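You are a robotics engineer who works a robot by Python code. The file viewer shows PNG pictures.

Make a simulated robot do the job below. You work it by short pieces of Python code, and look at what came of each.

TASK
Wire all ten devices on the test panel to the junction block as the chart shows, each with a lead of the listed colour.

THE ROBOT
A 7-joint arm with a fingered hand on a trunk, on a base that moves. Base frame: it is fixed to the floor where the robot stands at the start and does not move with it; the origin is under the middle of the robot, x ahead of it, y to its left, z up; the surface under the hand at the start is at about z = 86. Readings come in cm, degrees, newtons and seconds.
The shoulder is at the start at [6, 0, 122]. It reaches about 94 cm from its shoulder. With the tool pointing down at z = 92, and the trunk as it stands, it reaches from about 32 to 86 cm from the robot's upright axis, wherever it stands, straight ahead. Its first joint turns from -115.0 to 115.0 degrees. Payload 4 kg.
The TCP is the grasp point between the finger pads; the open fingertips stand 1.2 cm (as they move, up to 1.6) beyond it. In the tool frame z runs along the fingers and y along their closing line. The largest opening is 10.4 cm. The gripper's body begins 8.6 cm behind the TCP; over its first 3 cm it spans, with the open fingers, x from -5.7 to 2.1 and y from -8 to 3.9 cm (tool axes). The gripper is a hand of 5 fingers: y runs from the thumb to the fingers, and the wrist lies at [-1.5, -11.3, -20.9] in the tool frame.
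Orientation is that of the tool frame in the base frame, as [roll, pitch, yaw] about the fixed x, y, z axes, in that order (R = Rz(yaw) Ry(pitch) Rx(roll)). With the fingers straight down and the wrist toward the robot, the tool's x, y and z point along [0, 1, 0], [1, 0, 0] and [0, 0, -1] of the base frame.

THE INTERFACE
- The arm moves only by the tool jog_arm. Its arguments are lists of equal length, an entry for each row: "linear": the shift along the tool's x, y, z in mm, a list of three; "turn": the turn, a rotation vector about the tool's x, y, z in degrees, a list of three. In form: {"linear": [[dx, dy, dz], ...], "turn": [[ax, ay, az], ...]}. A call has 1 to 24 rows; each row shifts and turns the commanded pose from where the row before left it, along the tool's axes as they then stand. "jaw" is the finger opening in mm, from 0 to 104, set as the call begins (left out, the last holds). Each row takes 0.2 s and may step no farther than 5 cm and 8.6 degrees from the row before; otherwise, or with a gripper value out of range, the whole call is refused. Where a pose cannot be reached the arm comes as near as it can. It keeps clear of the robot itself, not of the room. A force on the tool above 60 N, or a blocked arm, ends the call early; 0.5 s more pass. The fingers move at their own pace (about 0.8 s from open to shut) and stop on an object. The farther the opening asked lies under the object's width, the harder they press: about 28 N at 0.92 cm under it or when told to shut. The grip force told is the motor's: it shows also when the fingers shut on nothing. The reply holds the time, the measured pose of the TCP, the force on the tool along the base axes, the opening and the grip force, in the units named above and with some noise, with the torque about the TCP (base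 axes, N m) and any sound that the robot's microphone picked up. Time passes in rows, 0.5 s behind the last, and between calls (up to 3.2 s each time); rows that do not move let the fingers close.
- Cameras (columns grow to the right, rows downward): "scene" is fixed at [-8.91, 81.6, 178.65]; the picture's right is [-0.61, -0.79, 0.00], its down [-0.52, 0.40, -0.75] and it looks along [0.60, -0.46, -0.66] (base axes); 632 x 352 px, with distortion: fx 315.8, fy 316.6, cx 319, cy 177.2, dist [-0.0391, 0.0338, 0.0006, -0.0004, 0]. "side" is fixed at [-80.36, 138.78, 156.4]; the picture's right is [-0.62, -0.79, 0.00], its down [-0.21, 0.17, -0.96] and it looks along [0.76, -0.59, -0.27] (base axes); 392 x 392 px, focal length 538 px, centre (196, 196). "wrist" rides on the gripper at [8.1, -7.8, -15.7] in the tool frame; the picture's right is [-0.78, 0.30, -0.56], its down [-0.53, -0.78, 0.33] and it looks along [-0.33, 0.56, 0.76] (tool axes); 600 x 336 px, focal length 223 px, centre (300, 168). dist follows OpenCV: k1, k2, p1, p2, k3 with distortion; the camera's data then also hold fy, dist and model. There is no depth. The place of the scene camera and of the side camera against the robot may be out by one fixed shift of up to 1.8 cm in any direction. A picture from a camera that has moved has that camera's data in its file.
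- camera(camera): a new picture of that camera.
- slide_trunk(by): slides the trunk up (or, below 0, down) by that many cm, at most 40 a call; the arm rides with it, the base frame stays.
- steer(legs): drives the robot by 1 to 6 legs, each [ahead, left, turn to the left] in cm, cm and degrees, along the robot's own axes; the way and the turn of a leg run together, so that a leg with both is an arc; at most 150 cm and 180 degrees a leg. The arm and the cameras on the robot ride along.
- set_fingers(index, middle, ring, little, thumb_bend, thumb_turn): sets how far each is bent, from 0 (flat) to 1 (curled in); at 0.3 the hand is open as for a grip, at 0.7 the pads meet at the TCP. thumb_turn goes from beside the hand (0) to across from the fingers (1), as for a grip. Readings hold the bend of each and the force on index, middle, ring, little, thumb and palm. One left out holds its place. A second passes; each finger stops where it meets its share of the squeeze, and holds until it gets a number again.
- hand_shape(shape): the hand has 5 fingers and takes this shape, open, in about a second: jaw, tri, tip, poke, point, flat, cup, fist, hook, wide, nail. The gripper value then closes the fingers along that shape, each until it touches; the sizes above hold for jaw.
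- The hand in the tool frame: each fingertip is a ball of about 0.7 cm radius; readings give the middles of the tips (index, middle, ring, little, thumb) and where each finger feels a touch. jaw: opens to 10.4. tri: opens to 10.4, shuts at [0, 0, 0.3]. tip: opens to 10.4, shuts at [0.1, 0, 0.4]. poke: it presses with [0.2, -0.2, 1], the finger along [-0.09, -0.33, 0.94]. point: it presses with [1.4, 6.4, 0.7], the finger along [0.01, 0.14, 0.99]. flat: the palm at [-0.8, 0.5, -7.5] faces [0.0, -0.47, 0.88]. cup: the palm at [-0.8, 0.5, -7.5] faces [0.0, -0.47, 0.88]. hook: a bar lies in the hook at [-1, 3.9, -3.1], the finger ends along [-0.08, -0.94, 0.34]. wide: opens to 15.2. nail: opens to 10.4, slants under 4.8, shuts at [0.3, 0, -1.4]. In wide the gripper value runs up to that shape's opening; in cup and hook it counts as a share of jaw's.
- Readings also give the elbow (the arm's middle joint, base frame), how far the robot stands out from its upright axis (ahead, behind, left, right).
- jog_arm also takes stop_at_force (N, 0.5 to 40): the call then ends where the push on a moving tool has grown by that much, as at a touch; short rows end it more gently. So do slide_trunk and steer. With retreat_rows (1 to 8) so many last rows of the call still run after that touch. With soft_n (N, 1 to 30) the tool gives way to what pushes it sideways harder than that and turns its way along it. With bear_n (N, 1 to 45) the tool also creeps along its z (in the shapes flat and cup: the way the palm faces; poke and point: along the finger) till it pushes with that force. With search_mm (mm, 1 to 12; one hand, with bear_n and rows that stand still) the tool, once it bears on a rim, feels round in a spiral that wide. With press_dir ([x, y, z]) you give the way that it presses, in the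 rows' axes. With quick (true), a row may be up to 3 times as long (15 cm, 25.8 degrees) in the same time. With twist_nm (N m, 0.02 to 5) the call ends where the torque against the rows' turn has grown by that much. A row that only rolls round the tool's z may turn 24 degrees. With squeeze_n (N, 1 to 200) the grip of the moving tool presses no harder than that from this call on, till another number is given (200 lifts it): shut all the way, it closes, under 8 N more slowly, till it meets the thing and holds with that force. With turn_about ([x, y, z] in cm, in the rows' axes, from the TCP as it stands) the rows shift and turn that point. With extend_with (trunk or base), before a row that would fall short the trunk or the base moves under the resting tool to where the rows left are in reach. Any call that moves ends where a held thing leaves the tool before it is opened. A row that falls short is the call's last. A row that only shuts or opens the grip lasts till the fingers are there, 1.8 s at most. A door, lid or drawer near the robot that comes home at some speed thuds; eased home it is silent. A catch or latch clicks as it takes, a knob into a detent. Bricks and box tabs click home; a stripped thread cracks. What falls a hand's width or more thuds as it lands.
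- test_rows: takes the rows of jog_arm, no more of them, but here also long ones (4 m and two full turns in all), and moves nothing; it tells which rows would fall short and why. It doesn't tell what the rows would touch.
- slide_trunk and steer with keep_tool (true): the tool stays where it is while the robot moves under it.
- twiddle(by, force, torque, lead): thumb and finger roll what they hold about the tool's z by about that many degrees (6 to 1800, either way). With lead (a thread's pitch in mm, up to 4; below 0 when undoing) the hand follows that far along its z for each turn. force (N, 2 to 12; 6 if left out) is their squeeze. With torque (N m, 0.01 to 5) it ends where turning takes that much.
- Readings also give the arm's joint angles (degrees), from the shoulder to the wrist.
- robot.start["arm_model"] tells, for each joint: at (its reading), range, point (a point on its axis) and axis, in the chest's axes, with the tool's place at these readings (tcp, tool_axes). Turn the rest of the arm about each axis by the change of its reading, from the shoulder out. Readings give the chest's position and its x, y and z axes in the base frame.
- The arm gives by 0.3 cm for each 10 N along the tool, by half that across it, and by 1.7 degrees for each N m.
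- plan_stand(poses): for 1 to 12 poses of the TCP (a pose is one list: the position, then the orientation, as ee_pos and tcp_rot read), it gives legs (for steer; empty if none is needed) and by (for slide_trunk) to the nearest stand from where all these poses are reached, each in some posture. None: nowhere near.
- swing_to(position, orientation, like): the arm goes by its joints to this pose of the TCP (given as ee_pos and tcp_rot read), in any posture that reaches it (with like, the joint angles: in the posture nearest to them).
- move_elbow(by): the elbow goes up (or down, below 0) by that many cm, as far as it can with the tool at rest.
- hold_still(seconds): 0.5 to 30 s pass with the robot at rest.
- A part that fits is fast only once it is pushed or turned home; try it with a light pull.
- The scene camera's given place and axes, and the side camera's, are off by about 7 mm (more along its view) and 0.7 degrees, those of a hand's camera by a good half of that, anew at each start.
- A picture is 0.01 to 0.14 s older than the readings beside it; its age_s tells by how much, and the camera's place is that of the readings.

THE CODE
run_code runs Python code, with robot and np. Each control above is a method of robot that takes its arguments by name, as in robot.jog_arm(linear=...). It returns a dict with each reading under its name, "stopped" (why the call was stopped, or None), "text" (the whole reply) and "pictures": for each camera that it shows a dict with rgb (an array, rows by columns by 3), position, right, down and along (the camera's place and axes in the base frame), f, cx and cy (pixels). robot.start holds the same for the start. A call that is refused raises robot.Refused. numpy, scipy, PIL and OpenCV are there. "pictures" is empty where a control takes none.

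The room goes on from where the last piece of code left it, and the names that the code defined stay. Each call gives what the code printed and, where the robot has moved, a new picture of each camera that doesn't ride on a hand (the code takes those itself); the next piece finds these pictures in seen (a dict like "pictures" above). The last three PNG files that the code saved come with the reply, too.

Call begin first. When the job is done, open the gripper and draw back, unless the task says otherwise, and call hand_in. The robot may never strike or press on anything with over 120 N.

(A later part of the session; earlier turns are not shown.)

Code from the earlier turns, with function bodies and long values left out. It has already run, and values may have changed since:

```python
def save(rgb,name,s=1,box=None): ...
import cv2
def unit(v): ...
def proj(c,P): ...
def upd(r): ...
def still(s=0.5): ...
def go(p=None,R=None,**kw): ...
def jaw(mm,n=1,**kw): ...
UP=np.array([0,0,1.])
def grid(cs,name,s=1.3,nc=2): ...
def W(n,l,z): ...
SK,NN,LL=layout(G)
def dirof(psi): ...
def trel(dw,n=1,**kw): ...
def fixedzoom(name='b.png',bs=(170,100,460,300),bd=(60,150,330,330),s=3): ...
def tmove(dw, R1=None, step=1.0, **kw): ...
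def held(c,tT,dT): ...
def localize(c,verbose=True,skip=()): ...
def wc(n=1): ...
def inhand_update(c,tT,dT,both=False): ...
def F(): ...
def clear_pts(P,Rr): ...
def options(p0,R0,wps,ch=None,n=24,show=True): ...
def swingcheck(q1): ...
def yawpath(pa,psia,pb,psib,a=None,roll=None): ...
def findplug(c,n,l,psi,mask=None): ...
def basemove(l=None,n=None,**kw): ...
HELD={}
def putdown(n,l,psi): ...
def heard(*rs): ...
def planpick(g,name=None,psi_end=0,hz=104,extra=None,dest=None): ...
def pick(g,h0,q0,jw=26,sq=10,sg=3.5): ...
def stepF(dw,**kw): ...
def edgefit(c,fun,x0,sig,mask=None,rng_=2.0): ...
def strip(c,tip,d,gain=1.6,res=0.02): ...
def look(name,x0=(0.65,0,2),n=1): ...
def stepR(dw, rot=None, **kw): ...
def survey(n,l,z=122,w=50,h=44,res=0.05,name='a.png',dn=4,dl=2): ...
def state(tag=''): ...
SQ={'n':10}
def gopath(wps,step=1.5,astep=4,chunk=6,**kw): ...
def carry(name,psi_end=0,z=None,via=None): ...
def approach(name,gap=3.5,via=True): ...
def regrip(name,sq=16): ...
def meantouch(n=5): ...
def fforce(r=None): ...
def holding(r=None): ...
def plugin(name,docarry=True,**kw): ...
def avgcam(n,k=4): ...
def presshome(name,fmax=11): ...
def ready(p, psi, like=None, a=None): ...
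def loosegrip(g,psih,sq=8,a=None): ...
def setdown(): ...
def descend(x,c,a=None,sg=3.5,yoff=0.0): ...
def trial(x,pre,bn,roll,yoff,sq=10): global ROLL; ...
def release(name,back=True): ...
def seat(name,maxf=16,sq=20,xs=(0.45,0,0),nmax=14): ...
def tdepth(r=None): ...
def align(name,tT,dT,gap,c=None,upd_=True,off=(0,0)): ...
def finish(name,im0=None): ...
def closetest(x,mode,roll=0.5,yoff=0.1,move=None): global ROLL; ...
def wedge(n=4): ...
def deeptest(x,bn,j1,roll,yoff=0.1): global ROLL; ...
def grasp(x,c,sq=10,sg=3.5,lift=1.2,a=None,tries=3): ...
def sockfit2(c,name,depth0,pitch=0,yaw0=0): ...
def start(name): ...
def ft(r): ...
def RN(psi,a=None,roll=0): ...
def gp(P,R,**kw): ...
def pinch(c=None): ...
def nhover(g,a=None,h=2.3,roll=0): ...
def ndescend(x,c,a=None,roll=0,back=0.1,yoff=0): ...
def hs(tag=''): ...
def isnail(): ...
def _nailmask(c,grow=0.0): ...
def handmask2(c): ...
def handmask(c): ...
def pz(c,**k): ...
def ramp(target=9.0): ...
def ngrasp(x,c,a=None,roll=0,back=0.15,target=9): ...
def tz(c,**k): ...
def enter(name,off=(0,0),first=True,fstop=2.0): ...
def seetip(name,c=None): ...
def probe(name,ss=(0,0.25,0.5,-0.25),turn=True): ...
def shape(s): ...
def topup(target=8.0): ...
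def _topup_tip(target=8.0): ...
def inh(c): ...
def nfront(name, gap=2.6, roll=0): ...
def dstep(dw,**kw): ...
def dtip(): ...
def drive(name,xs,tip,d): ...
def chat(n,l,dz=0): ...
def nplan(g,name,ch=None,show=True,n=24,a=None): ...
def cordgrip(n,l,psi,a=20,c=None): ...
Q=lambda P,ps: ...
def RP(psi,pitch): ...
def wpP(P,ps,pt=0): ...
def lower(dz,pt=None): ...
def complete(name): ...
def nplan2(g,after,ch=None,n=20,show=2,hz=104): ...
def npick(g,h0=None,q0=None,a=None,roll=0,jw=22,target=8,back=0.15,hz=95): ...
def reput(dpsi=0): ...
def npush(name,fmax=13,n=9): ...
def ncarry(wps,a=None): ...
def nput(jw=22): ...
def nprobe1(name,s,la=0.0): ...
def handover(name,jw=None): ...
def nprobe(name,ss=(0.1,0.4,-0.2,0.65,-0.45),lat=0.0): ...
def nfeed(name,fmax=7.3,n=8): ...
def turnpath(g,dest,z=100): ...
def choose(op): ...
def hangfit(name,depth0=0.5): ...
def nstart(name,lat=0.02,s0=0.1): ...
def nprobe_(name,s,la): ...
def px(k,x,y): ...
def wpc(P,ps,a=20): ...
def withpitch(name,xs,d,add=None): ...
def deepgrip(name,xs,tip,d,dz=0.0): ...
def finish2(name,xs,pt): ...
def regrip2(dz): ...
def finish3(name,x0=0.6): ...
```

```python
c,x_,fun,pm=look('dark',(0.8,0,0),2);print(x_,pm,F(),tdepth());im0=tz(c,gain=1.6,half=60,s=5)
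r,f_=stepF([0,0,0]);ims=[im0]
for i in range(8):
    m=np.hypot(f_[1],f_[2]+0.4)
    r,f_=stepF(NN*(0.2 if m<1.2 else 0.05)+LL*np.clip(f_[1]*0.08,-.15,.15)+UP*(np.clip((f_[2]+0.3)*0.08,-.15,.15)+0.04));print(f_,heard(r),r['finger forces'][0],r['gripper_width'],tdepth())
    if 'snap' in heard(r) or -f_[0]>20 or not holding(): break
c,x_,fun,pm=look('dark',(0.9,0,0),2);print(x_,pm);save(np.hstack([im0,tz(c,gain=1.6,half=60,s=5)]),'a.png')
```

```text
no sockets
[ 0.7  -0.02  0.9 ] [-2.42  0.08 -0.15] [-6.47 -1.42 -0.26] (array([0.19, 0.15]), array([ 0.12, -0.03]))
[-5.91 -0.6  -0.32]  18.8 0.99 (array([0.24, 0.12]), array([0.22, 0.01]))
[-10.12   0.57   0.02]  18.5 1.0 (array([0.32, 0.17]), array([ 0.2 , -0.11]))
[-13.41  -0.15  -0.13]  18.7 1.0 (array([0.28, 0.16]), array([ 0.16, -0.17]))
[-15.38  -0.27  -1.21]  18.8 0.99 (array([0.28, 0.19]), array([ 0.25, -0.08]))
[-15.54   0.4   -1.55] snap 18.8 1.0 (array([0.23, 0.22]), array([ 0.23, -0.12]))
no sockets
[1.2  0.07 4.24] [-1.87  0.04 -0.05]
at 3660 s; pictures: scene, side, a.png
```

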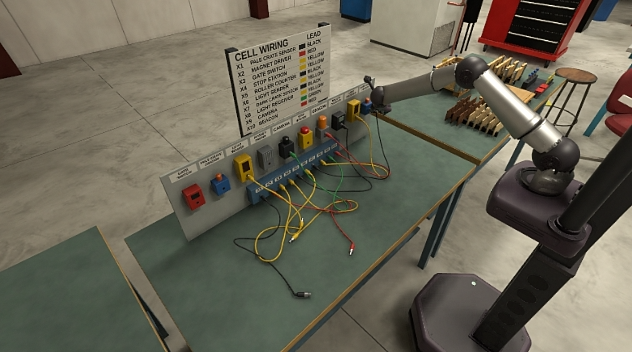

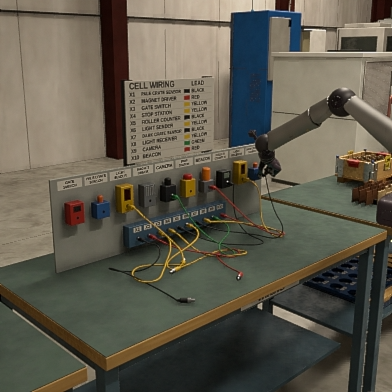

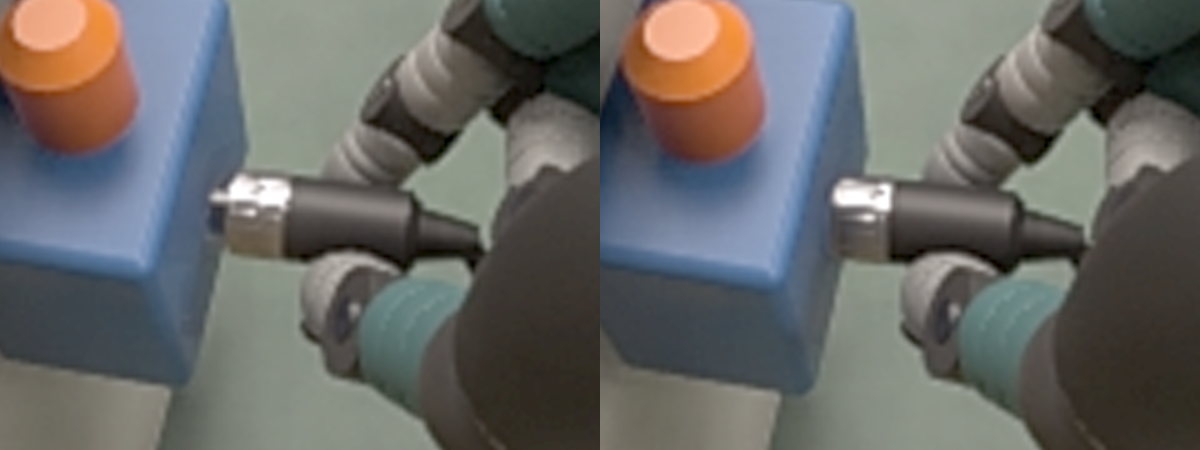

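```python
r,f_=stepF(UP*-0.15+LL*0.08);print(f_,heard(r))
r,f_=stepF(UP*np.clip((f_[2]+0.3)*0.08,-.15,.15)+NN*0.05);print(f_,heard(r))
trel(NN*(f_[0]+6)*0.04,1)
im=release('dark');save(im,'a.png',1.3);state()
```

```text
[-15.45  -0.34  -0.13] 
[-17.14   0.01  -0.58] 
no sockets
 released; depth fit [1.12 0.07 0.  ]   
 tcp [ 72.07 -26.65 107.48] q [ -6.  54.   2.  68. 116. -53. -25.] clear 28.3 4.9 w 2.39 ff 0.0 [0.0, 0.0, 0.1, 0.0, 0.0, 0.0]
at 3667 s; pictures: scene, side, a.png
```

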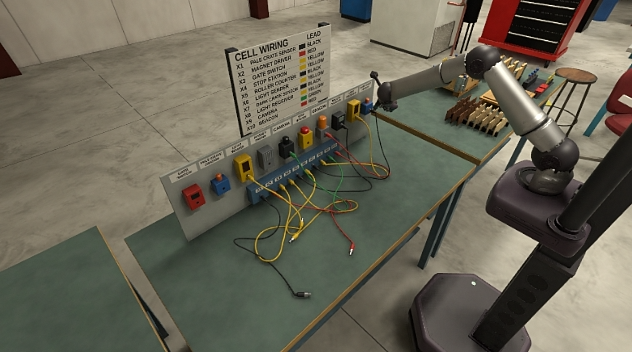

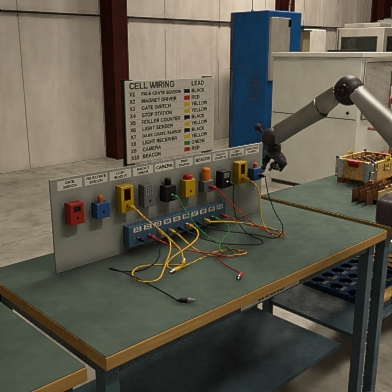

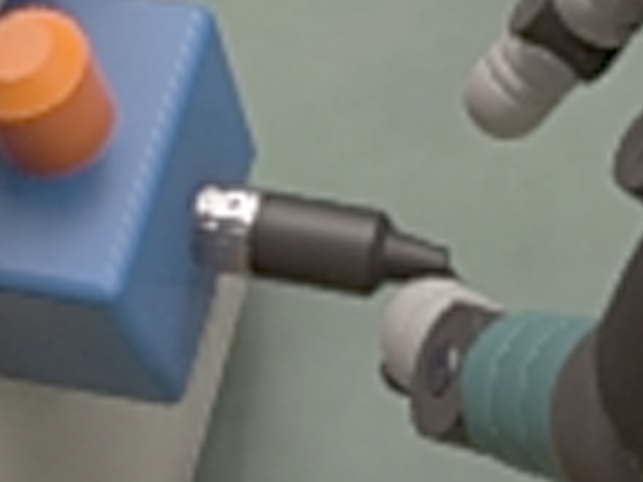

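```python
tmove(UP*6-NN*4,step=1.5);go(W(52,-24,118),step=2)
basemove(n=-9,l=28)
c=survey(46,40,z=130,w=66,h=50,res=0.05,dn=7,dl=-4);cS=c
save(c['rgb'],'b.png',2)
```

```text
base [ -8.79  27.57  -0.35 121.97] None
survey tcp [ 48.91  37.35 110.79] q [ -0.  26.  18. 102. 146. -40. -37.] clear 47.2 24.2 w 2.39 ff 0.1 [0.0, 0.1, 0.1, 0.0, 0.0, 0.0]
at 3677 s; pictures: scene, side, a.png, b.png
```

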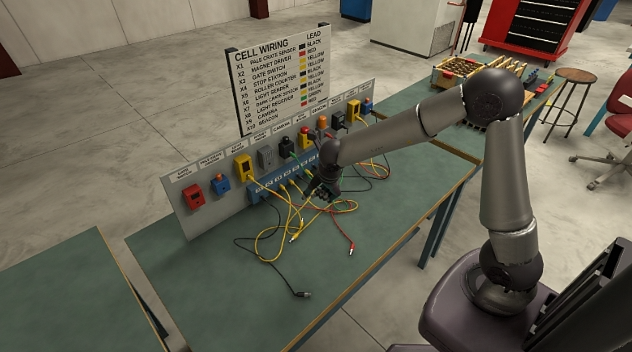

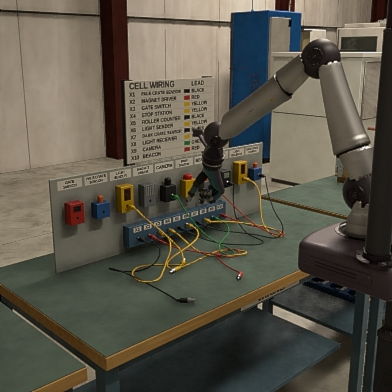

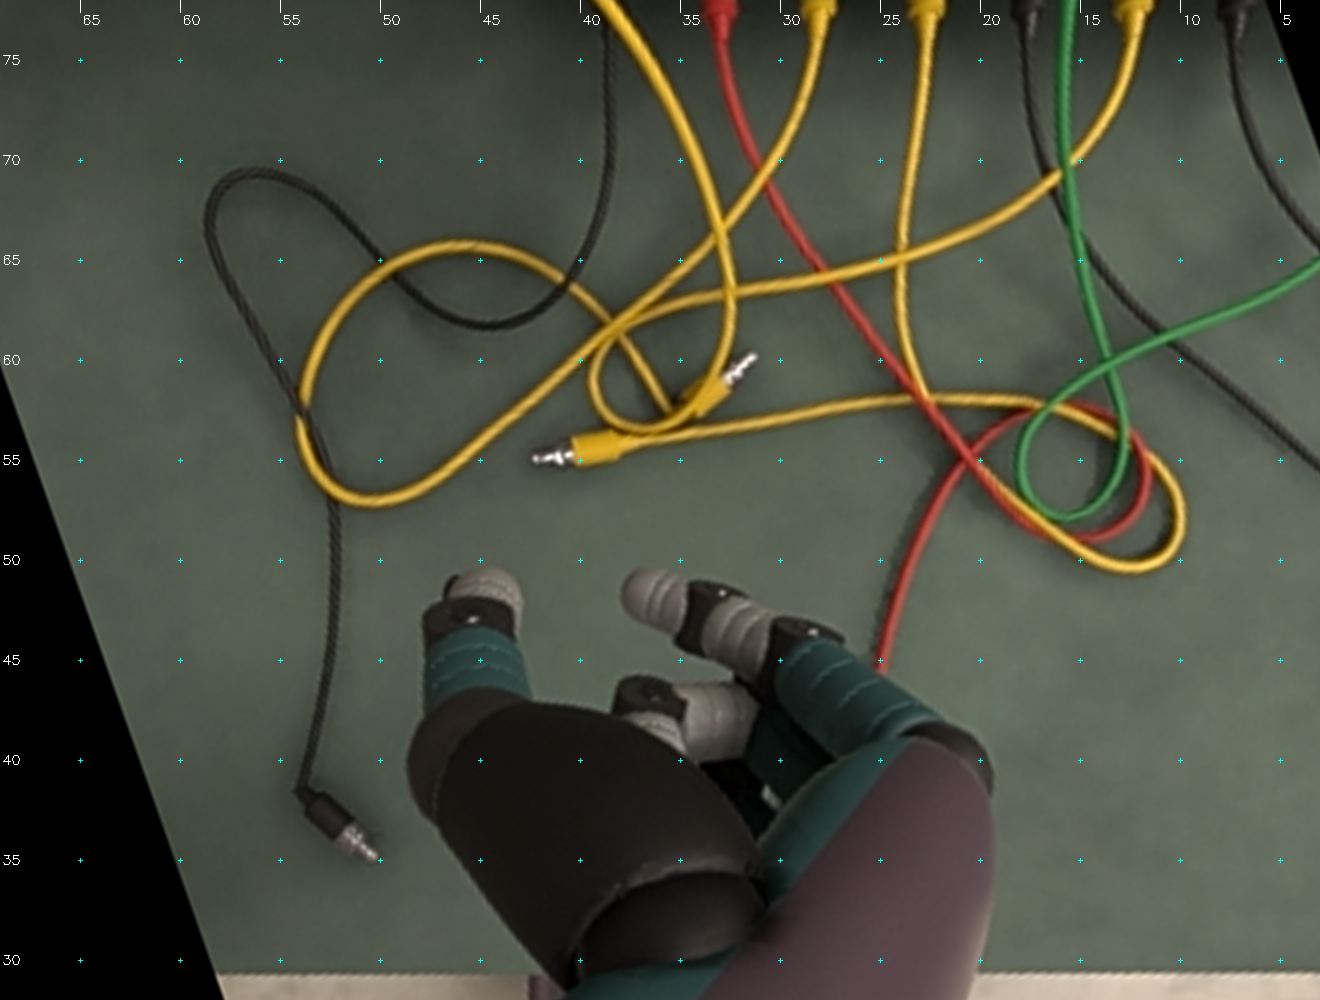

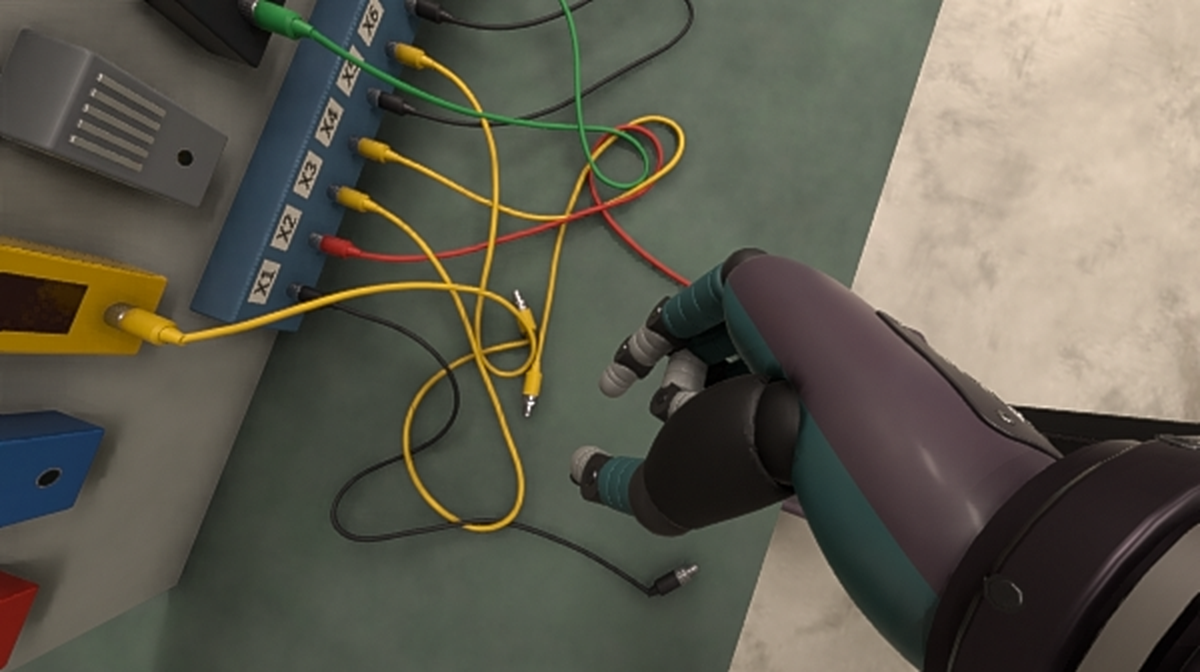

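```python
c=survey(34,30,z=120,w=40,h=34,res=0.04,dn=10,dl=-4)
g,f=findplug(c,37.8,27.6,118);print(g,f)
after=turnpath(g,(48,34,108),z=99);print([(np.round(P,0),round(ps)) for P,ps in after])
for bn,bl in [(-9,28),(-9,20),(-12,26),(-12,18),(-6,22)]:
    print(bn,bl);h0,op=nplan2(g,after,ch=chat(bn,bl),hz=110,show=3)
```

```text
survey tcp [ 36.12  28.29 100.72] q [ -6.  24.  -4. 131. 122. -10. -18.] clear 44.6 14.3 w 2.39 ff 0.0 [0.0, 0.1, 0.0, 0.0, 0.0, 0.0]  
[ 38.02  27.54 118.41] 0.2090148524174882
[(array([38., 28., 94.]), 118), (array([41., 30., 99.]), 79), (array([ 45.,  32., 103.]), 39), (array([ 48.,  34., 108.]), 0)]
-9 28
   [ 70.  49.  62. 107.  11.  41. -46.] -> [ 21.  58.  64. 103.  82. -91.  -4.] {'margin': 24.23, 'err': 0.0, 'arm': 21.56, 'hand': 0.03, 'elbow': 127.87, 'trav': 156.67, 'score': 44.73}
   [  18.   31.   -8.  107. -117.  -64.   97.] -> [-75.  84. -88. 103.  57.  48.  84.] {'margin': 24.62, 'err': 0.0, 'arm': 24.89, 'hand': 0.02, 'elbow': 125.78, 'trav': 287.58, 'score': 38.69}
   [ 78.  70.  82. 107. -28.  45. -14.] -> [-10.  37.  17. 103. 108. -60.  -7.] {'margin': 24.62, 'err': 0.0, 'arm': 19.35, 'hand': 0.03, 'elbow': 121.41, 'trav': 214.28, 'score': 35.43}
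-9 20
   [-19.  34. -41. 113. -98. -71.  95.] -> [-79.  73. -78.  95.  32.  48. 108.] {'margin': 25.47, 'err': 0.0, 'arm': 23.96, 'hand': 0.02, 'elbow': 132.13, 'trav': 199.35, 'score': 49.65}
   [ 68.  60.  77. 113. -19.  32. -14.] -> [-11.  44.  30.  95. 107. -74.  -4.] {'margin': 25.47, 'err': 0.0, 'arm': 20.42, 'hand': 0.03, 'elbow': 125.34, 'trav': 192.75, 'score': 41.72}
   [ 58.  41.  56. 113.  28.  33. -53.] -> [  14.   74.   78.   95.   72. -110.   -4.] {'margin': 5.17, 'err': 0.0, 'arm': 21.51, 'hand': 0.03, 'elbow': 128.23, 'trav': 174.49, 'score': 25.54}
-12 26
   [  -9.   39.  -39.  103. -102.  -77.   95.] -> [-69.  67. -71.  96.  23.  39. 109.] {'margin': 30.09, 'err': 0.0, 'arm': 23.62, 'hand': 0.02, 'elbow': 133.65, 'trav': 182.13, 'score': 56.68}
   [  15.   33.   -7.  103. -116.  -63.  101.] -> [-72.  83. -87.  96.  52.  50.  90.] {'margin': 30.09, 'err': 0.0, 'arm': 24.7, 'hand': 0.02, 'elbow': 126.18, 'trav': 261.09, 'score': 45.24}
   [ 70.  63.  75. 103. -17.  41. -21.] -> [ -7.  42.  23.  96. 106. -65.  -9.] {'margin': 30.09, 'err': 0.0, 'arm': 20.04, 'hand': 0.02, 'elbow': 123.52, 'trav': 191.92, 'score': 44.29}
-12 18
   [-25.  39. -45. 108. -94. -74.  99.] -> [-73.  68. -68.  87.  17.  49. 120.] {'margin': 31.42, 'err': 0.0, 'arm': 23.4, 'hand': 0.02, 'elbow': 133.11, 'trav': 176.32, 'score': 57.67}
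   [ 61.  58.  72. 108. -13.  30. -16.] -> [-15.  48.  27.  87. 108. -74.  -8.] {'margin': 31.42, 'err': 0.0, 'arm': 20.49, 'hand': 0.03, 'elbow': 125.5, 'trav': 184.91, 'score': 48.17}
   [   8.   30.   -3.  108. -111.  -54.  103.] -> [-76.  87. -90.  87.  51.  60.  99.] {'margin': 31.42, 'err': 0.0, 'arm': 24.85, 'hand': 0.02, 'elbow': 123.67, 'trav': 278.69, 'score': 43.05}
-6 22
   [  28.   25.   12.  117. -118.  -52.   99.] -> [-31.  36.   2. 103. 121. -58.  -7.] {'margin': 19.84, 'err': 0.0, 'arm': 24.7, 'hand': 0.02, 'elbow': 136.34, 'trav': 283.11, 'score': 46.51}
   [-20.  33. -47. 117. -99. -75.  91.] -> [-83.  74. -80. 103.  37.  46. 103.] {'margin': 19.84, 'err': 0.0, 'arm': 23.76, 'hand': 0.02, 'elbow': 131.79, 'trav': 203.71, 'score': 43.48}
   [ 75.  57.  76. 117. -13.  32. -21.] -> [  1.  46.  46. 103.  99. -80.   2.] {'margin': 19.84, 'err': 0.0, 'arm': 20.67, 'hand': 0.03, 'elbow': 126.0, 'trav': 181.52, 'score': 37.2}
at 3679 s; pictures: scene, side, a.png
```

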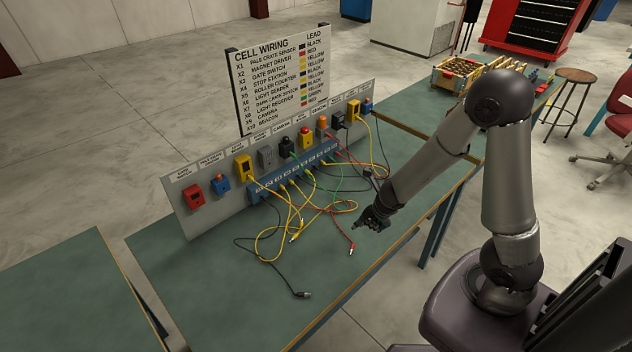

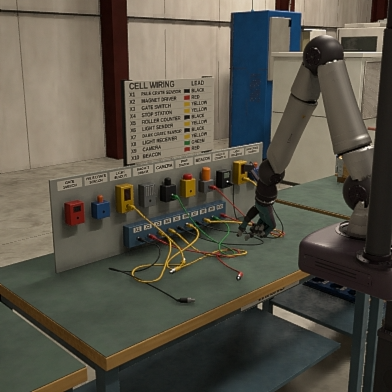

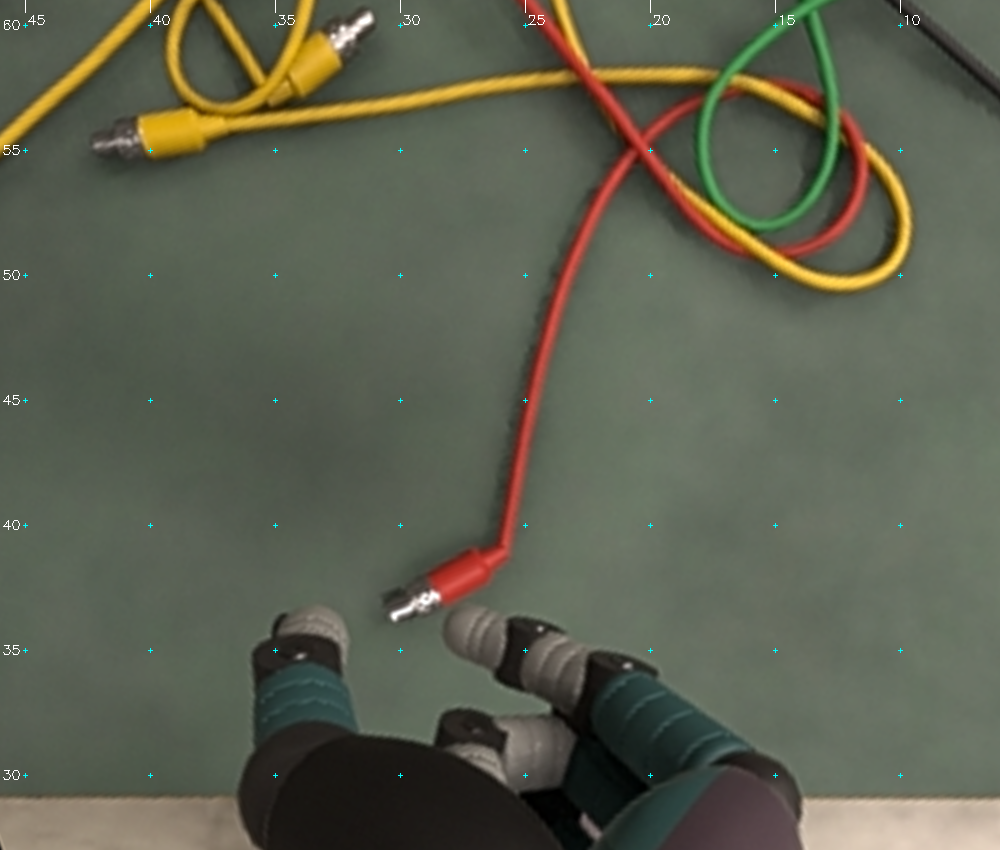

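```python
tmove(UP*12+NN*3,step=2)
h0,op=nplan2(g,after,hz=110,show=4,n=30);o=choose(op);print(o['q0'].round(0),swingcheck(o['q0']))
ok=npick(g,h0,o['q0'],a=25,jw=21,back=0.1);print(ok);state()
```

```text
[  19.   30.   -6.  108. -118.  -63.   98.] -> [-44.  38. -25. 103. 133. -43. -19.] {'margin': 24.34, 'err': 0.0, 'arm': 24.91, 'hand': 0.02, 'elbow': 136.89, 'trav': 288.67, 'score': 51.53}
   [  -8.   37.  -41.  108. -104.  -78.   92.] -> [-74.  69. -76. 103.  32.  38. 101.] {'margin': 24.34, 'err': 0.0, 'arm': 23.79, 'hand': 0.02, 'elbow': 134.08, 'trav': 193.85, 'score': 50.99}
   [ 70.  49.  63. 108.  11.  41. -45.] -> [ 20.  57.  64. 103.  83. -91.  -3.] {'margin': 24.35, 'err': 0.0, 'arm': 21.51, 'hand': 0.02, 'elbow': 127.77, 'trav': 156.46, 'score': 44.74}
   [ 78.  72.  84. 108. -33.  46. -10.] -> [-16.  36.  10. 103. 112. -57.  -8.] {'margin': 24.34, 'err': 0.0, 'arm': 18.93, 'hand': 0.02, 'elbow': 120.22, 'trav': 228.01, 'score': 33.27}
[ 70.  49.  63. 108.  11.  41. -45.] (np.float64(42.662052389664034), np.float64(24.099261180116134), np.float64(109.99778919412908), np.float64(49.061391520365596))
over tcp [38.73 26.42 93.54] q [ 62.  66.  49. 109.   1.  19. -56.] clear 30.5 8.8 w 2.06 ff 0.1 [0.0, 0.0, 0.0, 0.0, 0.0, 0.0]  
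plug [ 38.08  27.58 117.32] 0.192
touch [38.05 27.61 86.87] stopped in row 8: th [0.0, 0.0, 0.0, 0.0, 0.1, 0.0] None
  bear z [38.01 27.57 86.86] w 2.09 ff 0.0 [0.1, 0.0, 0.0, 0.0, 3.0, 0.1] touch [None, None, None, None, [-0.16, -2.11, -0.71]] F [-0.5  0.1  2.9]  
  shut z [38.03 27.59 86.82] w 0.96 ff 5.0 [10.0, 0.0, 0.1, 0.0, 6.1, 0.1] touch [[0.04, 0.87, -1.08], None, None, None, [0.28, -0.78, -1.56]] F [0.5 0.2 2.7]  
  lift z [38.02 27.54 87.44] w 0.87 ff 6.9 [7.6, 0.0, 0.0, 0.0, 7.7, 0.1] touch [[0.31, 0.66, -1.26], None, None, None, [0.32, -0.8, -1.48]] F [-0.1  0.1 -0.2]  
  in hand [ 3.26 -0.25  0.07] [ 0.9  -0.04  0.42] [ 0.04 -0.16 -2.14] [ 0.01 -0.02 -0.32]
True
 tcp [37.89 27.93 86.05] q [ 60.  77.  45. 106.  -2.  11. -60.] clear 23.5 1.3 w 0.87 ff 6.9 [7.6, 0.0, 0.0, 0.0, 7.7, 0.1]
at 3707 s; pictures: scene, side, a.png
```

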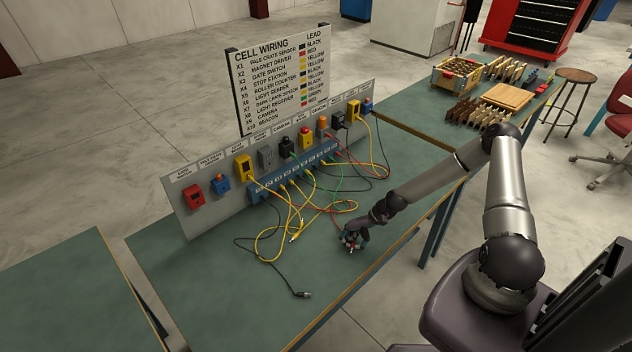

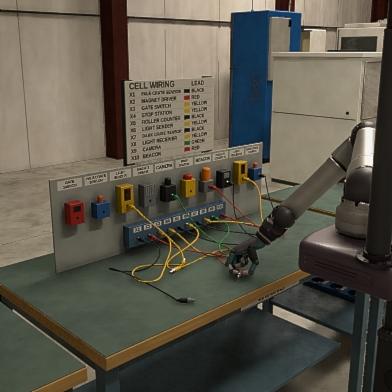

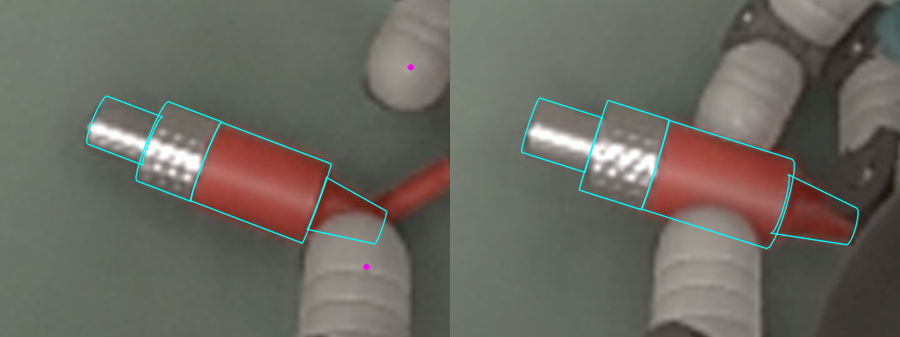

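```python
ok=ncarry([((39,27.5,94),117),((42,28,102),95),((45,29,105),60)],a=25);state()
if ok:
    r=upd(robot.move_elbow(by=5))
    ok=ncarry([((48,31,107),30),((51,33,108),0)],a=25);state()
still();hs()
c=wc(2);save(c['rgb'],'a.png',1.6);fixedzoom('b.png',bs=(200,110,420,300),bd=(80,160,300,320),s=4)
```

```text
carry [39.  27.4 94.2] w 0.86 7.7 F [-0.1  0.1  0.4] clear [29.8  8. ]
 carry [ 42.   28.  101.9] w 0.86 7.7 F [ 0.8  0.1 -0.6] clear [37.8 15.7]
 carry [ 44.9  29.1 105. ] w 0.86 7.6 F [-0.4  1.  -0.7] clear [42.1 18.9]
 tcp [ 45.16  29.43 103.63] q [ 40.  38.  45. 123.  44. -24. -23.] clear 42.1 18.9 w 0.86 ff 6.9 [7.6, 0.0, 0.0, 0.0, 7.4, 0.1]  
 carry [ 47.9  30.9 106.8] w 0.86 7.7 F [-0.3 -1.5 -0.3] clear [43.9 20.8]
 carry [ 51.   33.2 108. ] w 0.84 7.3 F [-0.6  0.3 -0.2] clear [43.1 21.8]
 tcp [ 51.42  33.12 106.61] q [-25.  39.  -5.  95. 127. -53. -24.] clear 43.1 21.8 w 0.84 ff 7.2 [7.3, 0.0, 0.0, 0.0, 7.3, 0.1]  
 z [ 51.01  33.19 108.  ] w 0.83 ff 7.8 [7.4, 0.0, 0.1, 0.1, 7.1, 0.1] touch [[0.29, 0.6, -1.3], None, None, None, [0.38, -0.83, -1.54]] F [ 0.   0.  -0.6]
at 3722 s; pictures: scene, side, a.png, b.png
```

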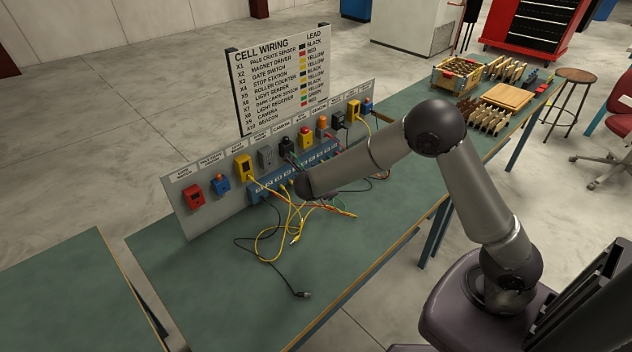

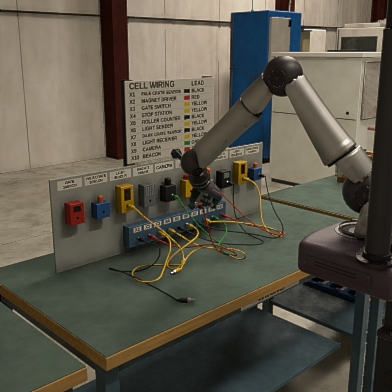

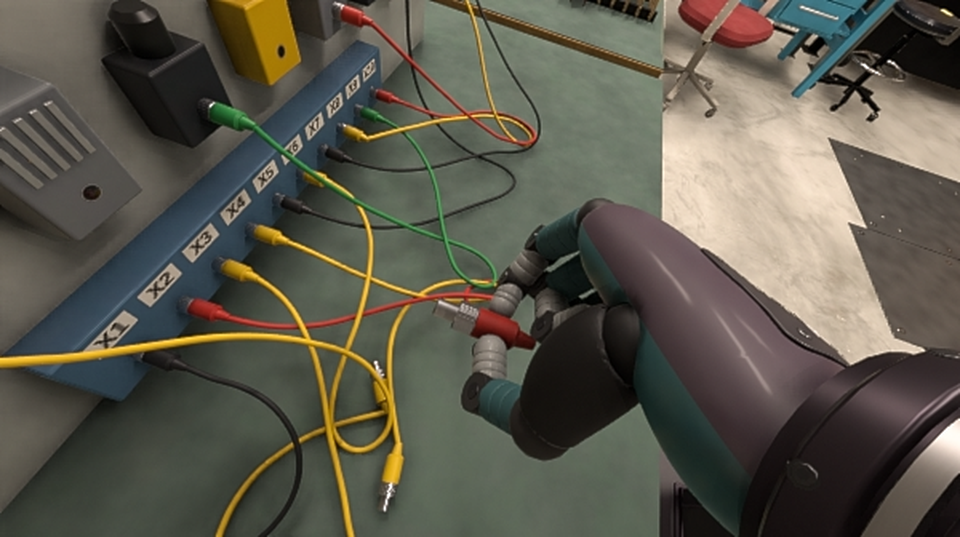

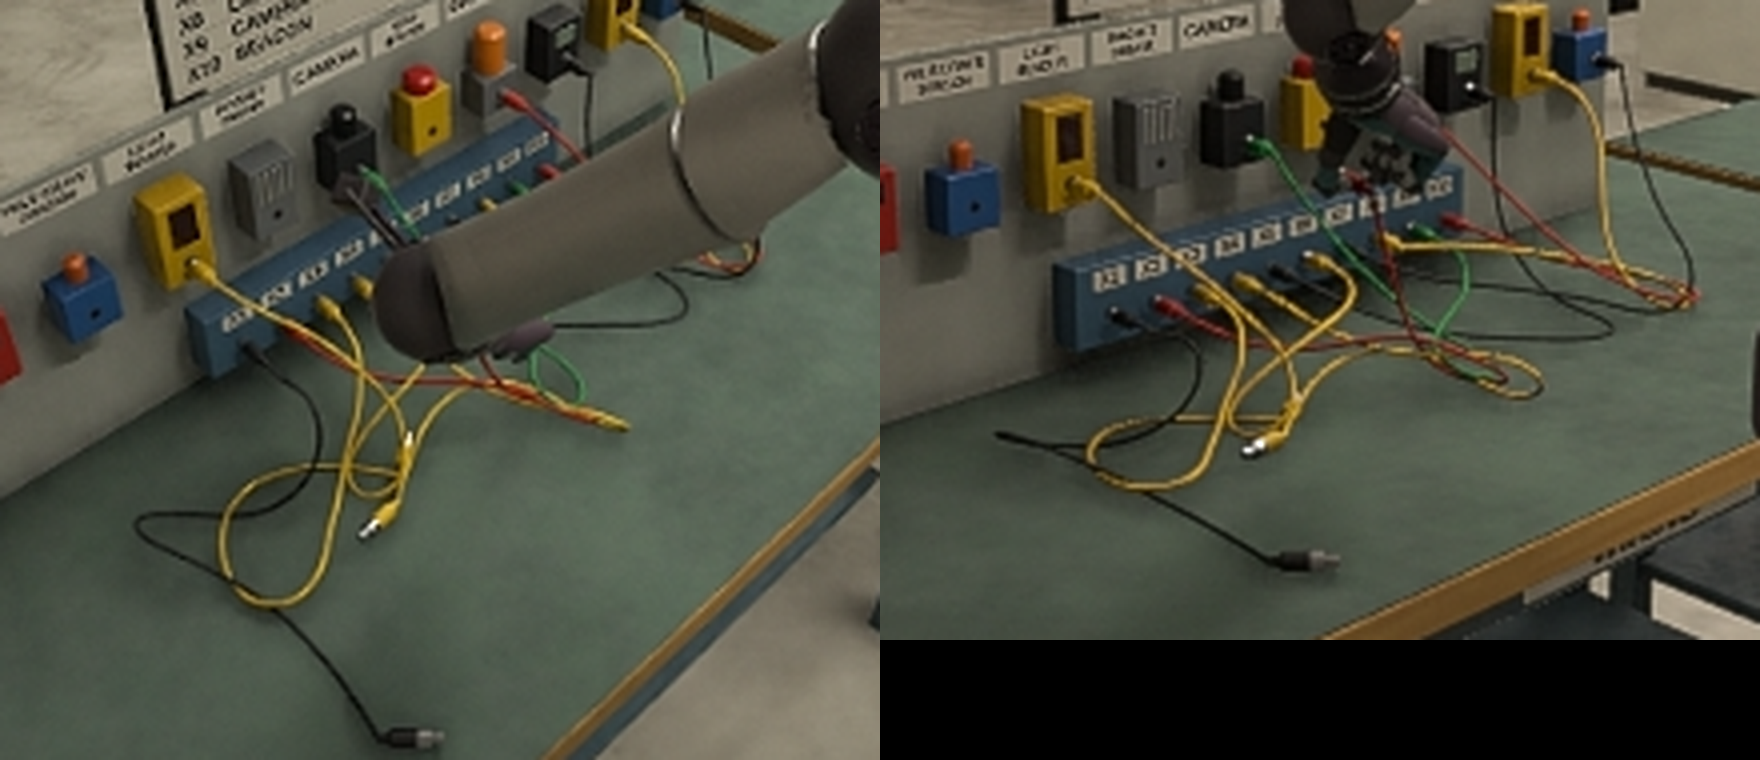

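```python
basemove(l=34,n=-2.5,keep_tool=True);state()
ok=ncarry([((58,33,110),0),((65,33,109),0),((69,32,106),0)],a=27);still();hs();state()
c=wc(2);save(c['rgb'],'a.png',1.6);fixedzoom('b.png',bs=(200,110,420,300),bd=(80,160,300,320),s=4)
```

```text
base [ -2.47  33.86  -0.35 122.14] None
 tcp [ 51.43  33.02 106.85] q [-23.  30.  -8. 112. 120. -45. -19.] clear 43.0 22.1 w 0.83 ff 7.2 [7.4, 0.0, 0.0, 0.0, 7.3, 0.0]  
 carry [ 58.   32.9 110. ] w 0.84 7.4 F [ 0.  -0.5  0.3] clear [37.9 18.6]
 carry [ 65.1  33.  108.9] w 0.84 7.5 F [ 0.5 -0.1 -0.7] clear [31.9 11.6]
 carry [ 68.8  32.  106. ] w 0.84 7.5 F [0.1 0.3 0. ] clear [28.3  7.8]
 z [ 68.81  32.02 106.02] w 0.84 ff 7.1 [7.5, 0.1, 0.0, 0.0, 7.5, 0.1] touch [[0.43, 0.58, -1.33], None, None, None, [0.29, -0.81, -1.48]] F [-0.3  0.1  0.1]  
 tcp [ 69.26  31.96 104.65] q [-13.  52.  -5.  75. 127. -49. -36.] clear 28.3 7.8 w 0.84 ff 7.1 [7.5, 0.1, 0.0, 0.0, 7.5, 0.1]
at 3731 s; pictures: scene, side, a.png, b.png
```

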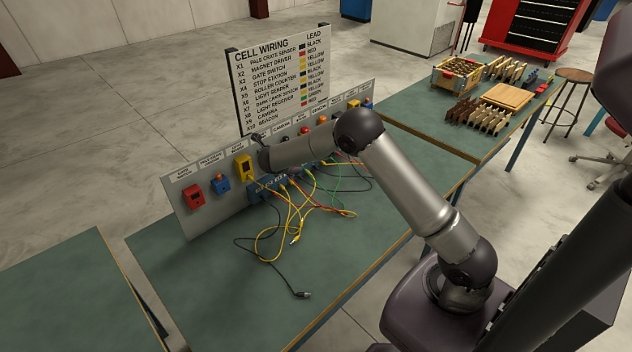

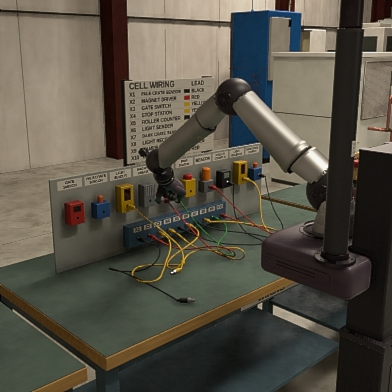

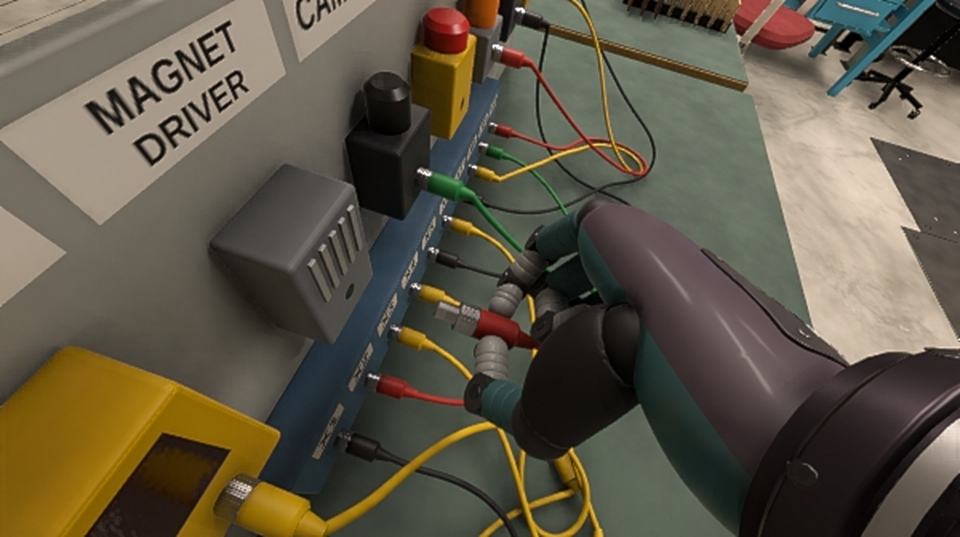

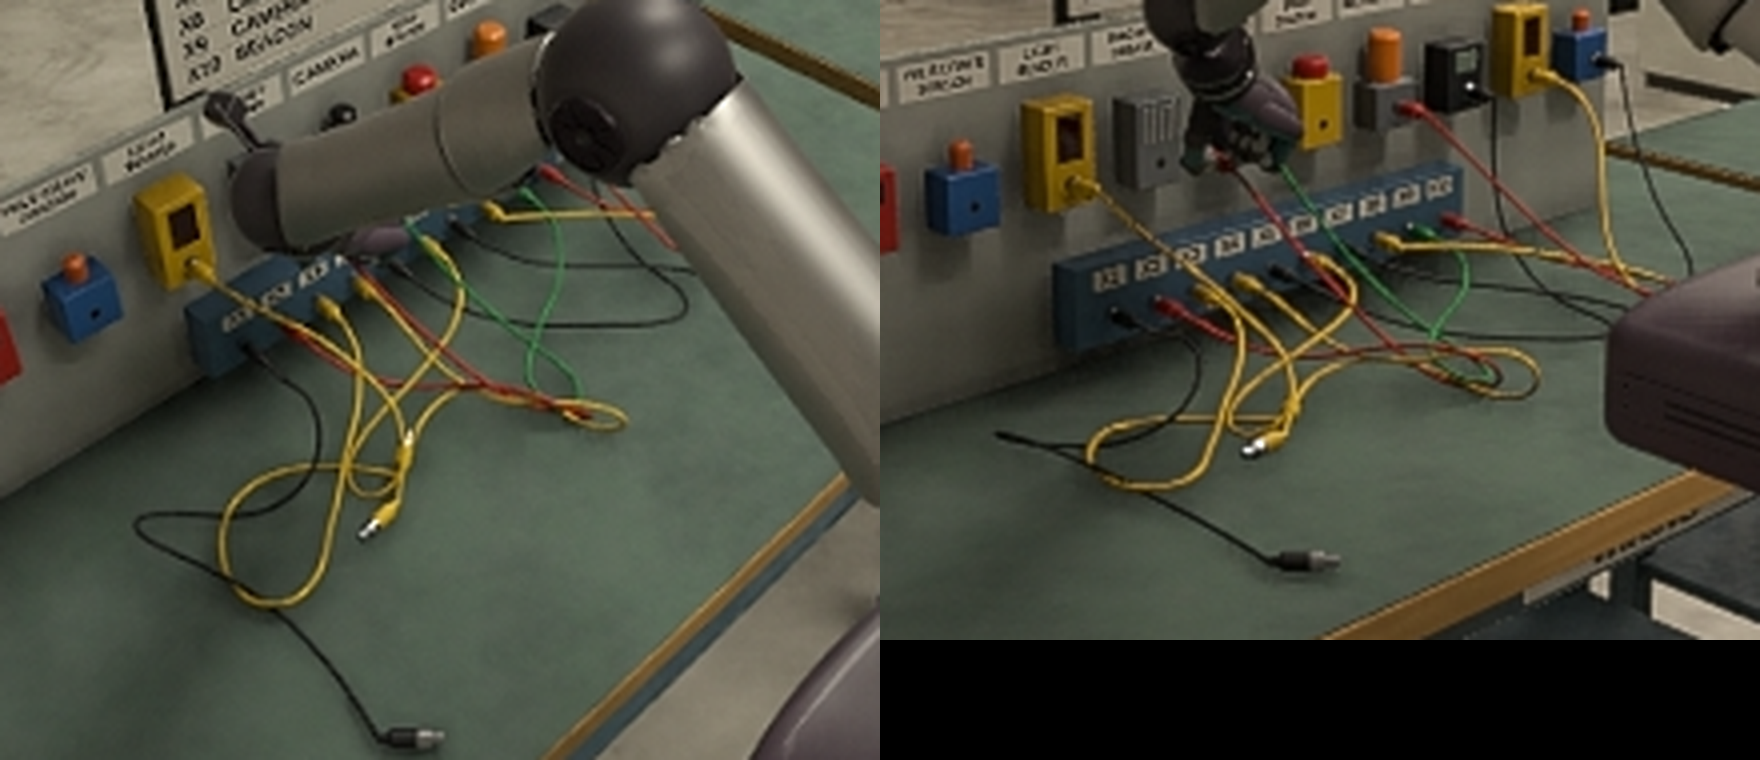

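```python
print(HELD['t'],HELD['d'])
ims=[]
for a in (20,25,30,14):
    ncarry([((68,32,105),0)],a=a);still();c=wc(2);t,d,xx,f=inhand_update(c,HELD['t'],HELD['d']);print(a,t,d,xx)
    ims.append(pz(c,gain=1.4,half=45,s=4.5))
grid(ims,'a.png',1,4)
s_=avgcam('side',6) if 'side' else None
```

```text
[ 3.26 -0.25  0.07] [ 0.9  -0.04  0.42]
 carry [ 68.   32.  105.1] w 0.84 7.5 F [ 0.   0.3 -1. ] clear [27.4  8.3]
20 [ 3.22 -0.24  0.05] [ 0.91 -0.02  0.42] [-0.04 -0.04  1.5 ]
 carry [ 68.1  32.  104.8] w 0.84 7.4 F [-0.4 -1.1  0.3] clear [28.4  8.6]
25 [ 3.23 -0.21  0.06] [ 0.91 -0.01  0.42] [-0.03 -0.02  1.82]
 carry [ 68.   32.  105.1] w 0.84 7.6 F [ 0.2 -0.1 -0.7] clear [29.5  8.8]
30 [ 3.23 -0.09  0.06] [0.91 0.02 0.42] [-0.04  0.03  3.54]
 carry [ 68.   32.1 105. ] w 0.84 7.4 F [0.1 1.4 0.5] clear [25.8  6.5]
14 [ 3.23 -0.2   0.06] [0.91 0.   0.42] [-0.03 -0.03  2.46]
at 3737 s; pictures: scene, side, a.png
```

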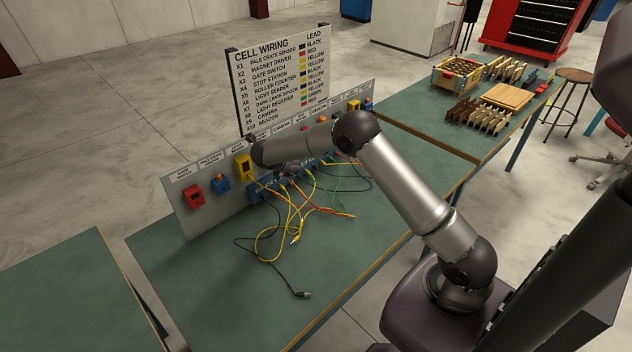

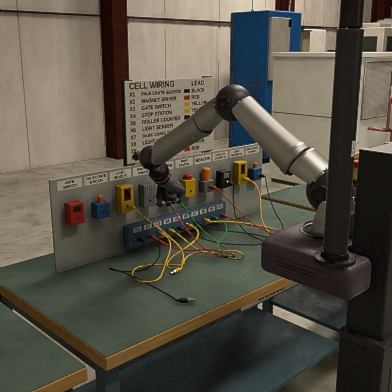

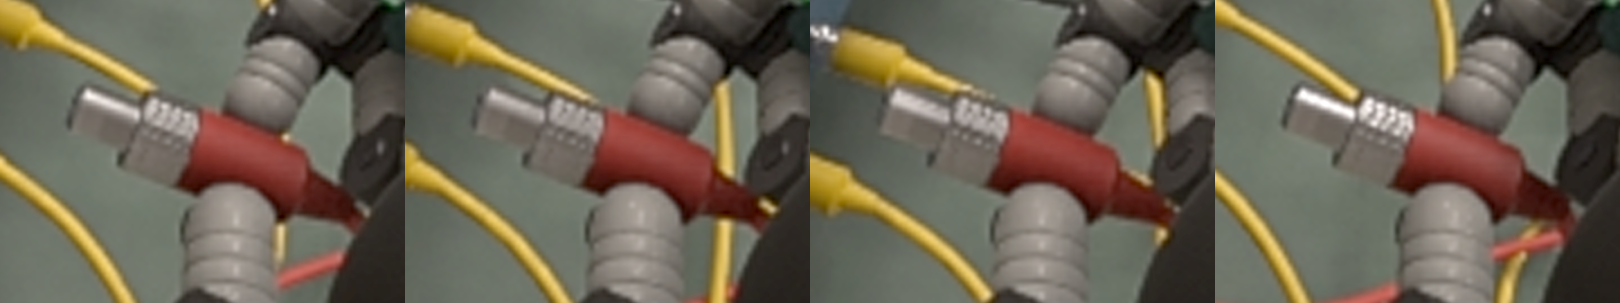

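```python
ncarry([((66,32,104),0)],a=30);still();c=localize(wc(3))
def wallmap(c,l0,z0,w=14,h=14,res=0.02,n=77.1):
    ls=l0+w/2-(np.arange(int(w/res))+0.5)*res;zs=z0+h/2-(np.arange(int(h/res))+0.5)*res
    L_,Z_=np.meshgrid(ls,zs);P=NN*n+L_[...,None]*LL+Z_[...,None]*UP
    uv=proj(c,P.reshape(-1,3)).reshape(len(zs),len(ls),2).astype(np.float32)
    im=cv2.remap(c['rgb'],uv[...,0]-0.5,uv[...,1]-0.5,cv2.INTER_CUBIC);im=(255*(im/255.)**(1/1.5)).astype(np.uint8)
    for z in range(int(z0-h/2)+1,int(z0+h/2)+1):
        y=int((z0+h/2-z)/res);cv2.line(im,(0,y),(25,y),(0,255,255),1);cv2.putText(im,str(z),(28,y+4),0,0.45,(0,255,255),1)
        for l in range(int(l0-w/2)+1,int(l0+w/2)+1): cv2.circle(im,(int((l0+w/2-l)/res),y),1,(0,255,255),-1)
    return im
save(wallmap(c,32,104),'a.png')
ims=[];Pp=np.array([0.33,-0.1,-1.4])
for a in (25,17,10,3):
    d0=unit([np.cos(np.radians(a)),-0.04,np.sin(np.radians(a))]);t0=Pp+d0*3.3
    t,d,xx,f=inhand_update(c,t0,d0);t,d,xx,f=inhand_update(c,t,d);t,d,xx,f=inhand_update(c,t,d);print(a,t,d,round(f,4))
    ims.append(pz(c,gain=1.4,half=40,s=5.5,plugs=[held(c,t,d)]))
grid(ims,'b.png',1,4)
```

```text
 carry [ 65.9  32.  103.9] w 0.84 7.4 F [ 0.3  0.5 -0.3] clear [31.  10.8]
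 loc [('magnet', 0.96)] shift [ 0.13  0.15 -0.03] res 0.3
25 [ 3.26 -0.23 -0.03] [ 0.91 -0.    0.42] -15.3
17 [ 3.52 -0.46 -0.42] [ 0.95 -0.08  0.29] -16.1327
10 [ 3.67 -0.33 -0.81] [ 0.98 -0.05  0.17] -16.3324
3 [ 3.83 -0.56 -1.22] [ 0.99 -0.1   0.05] -17.1163
at 3739 s; pictures: scene, side, a.png, b.png
```

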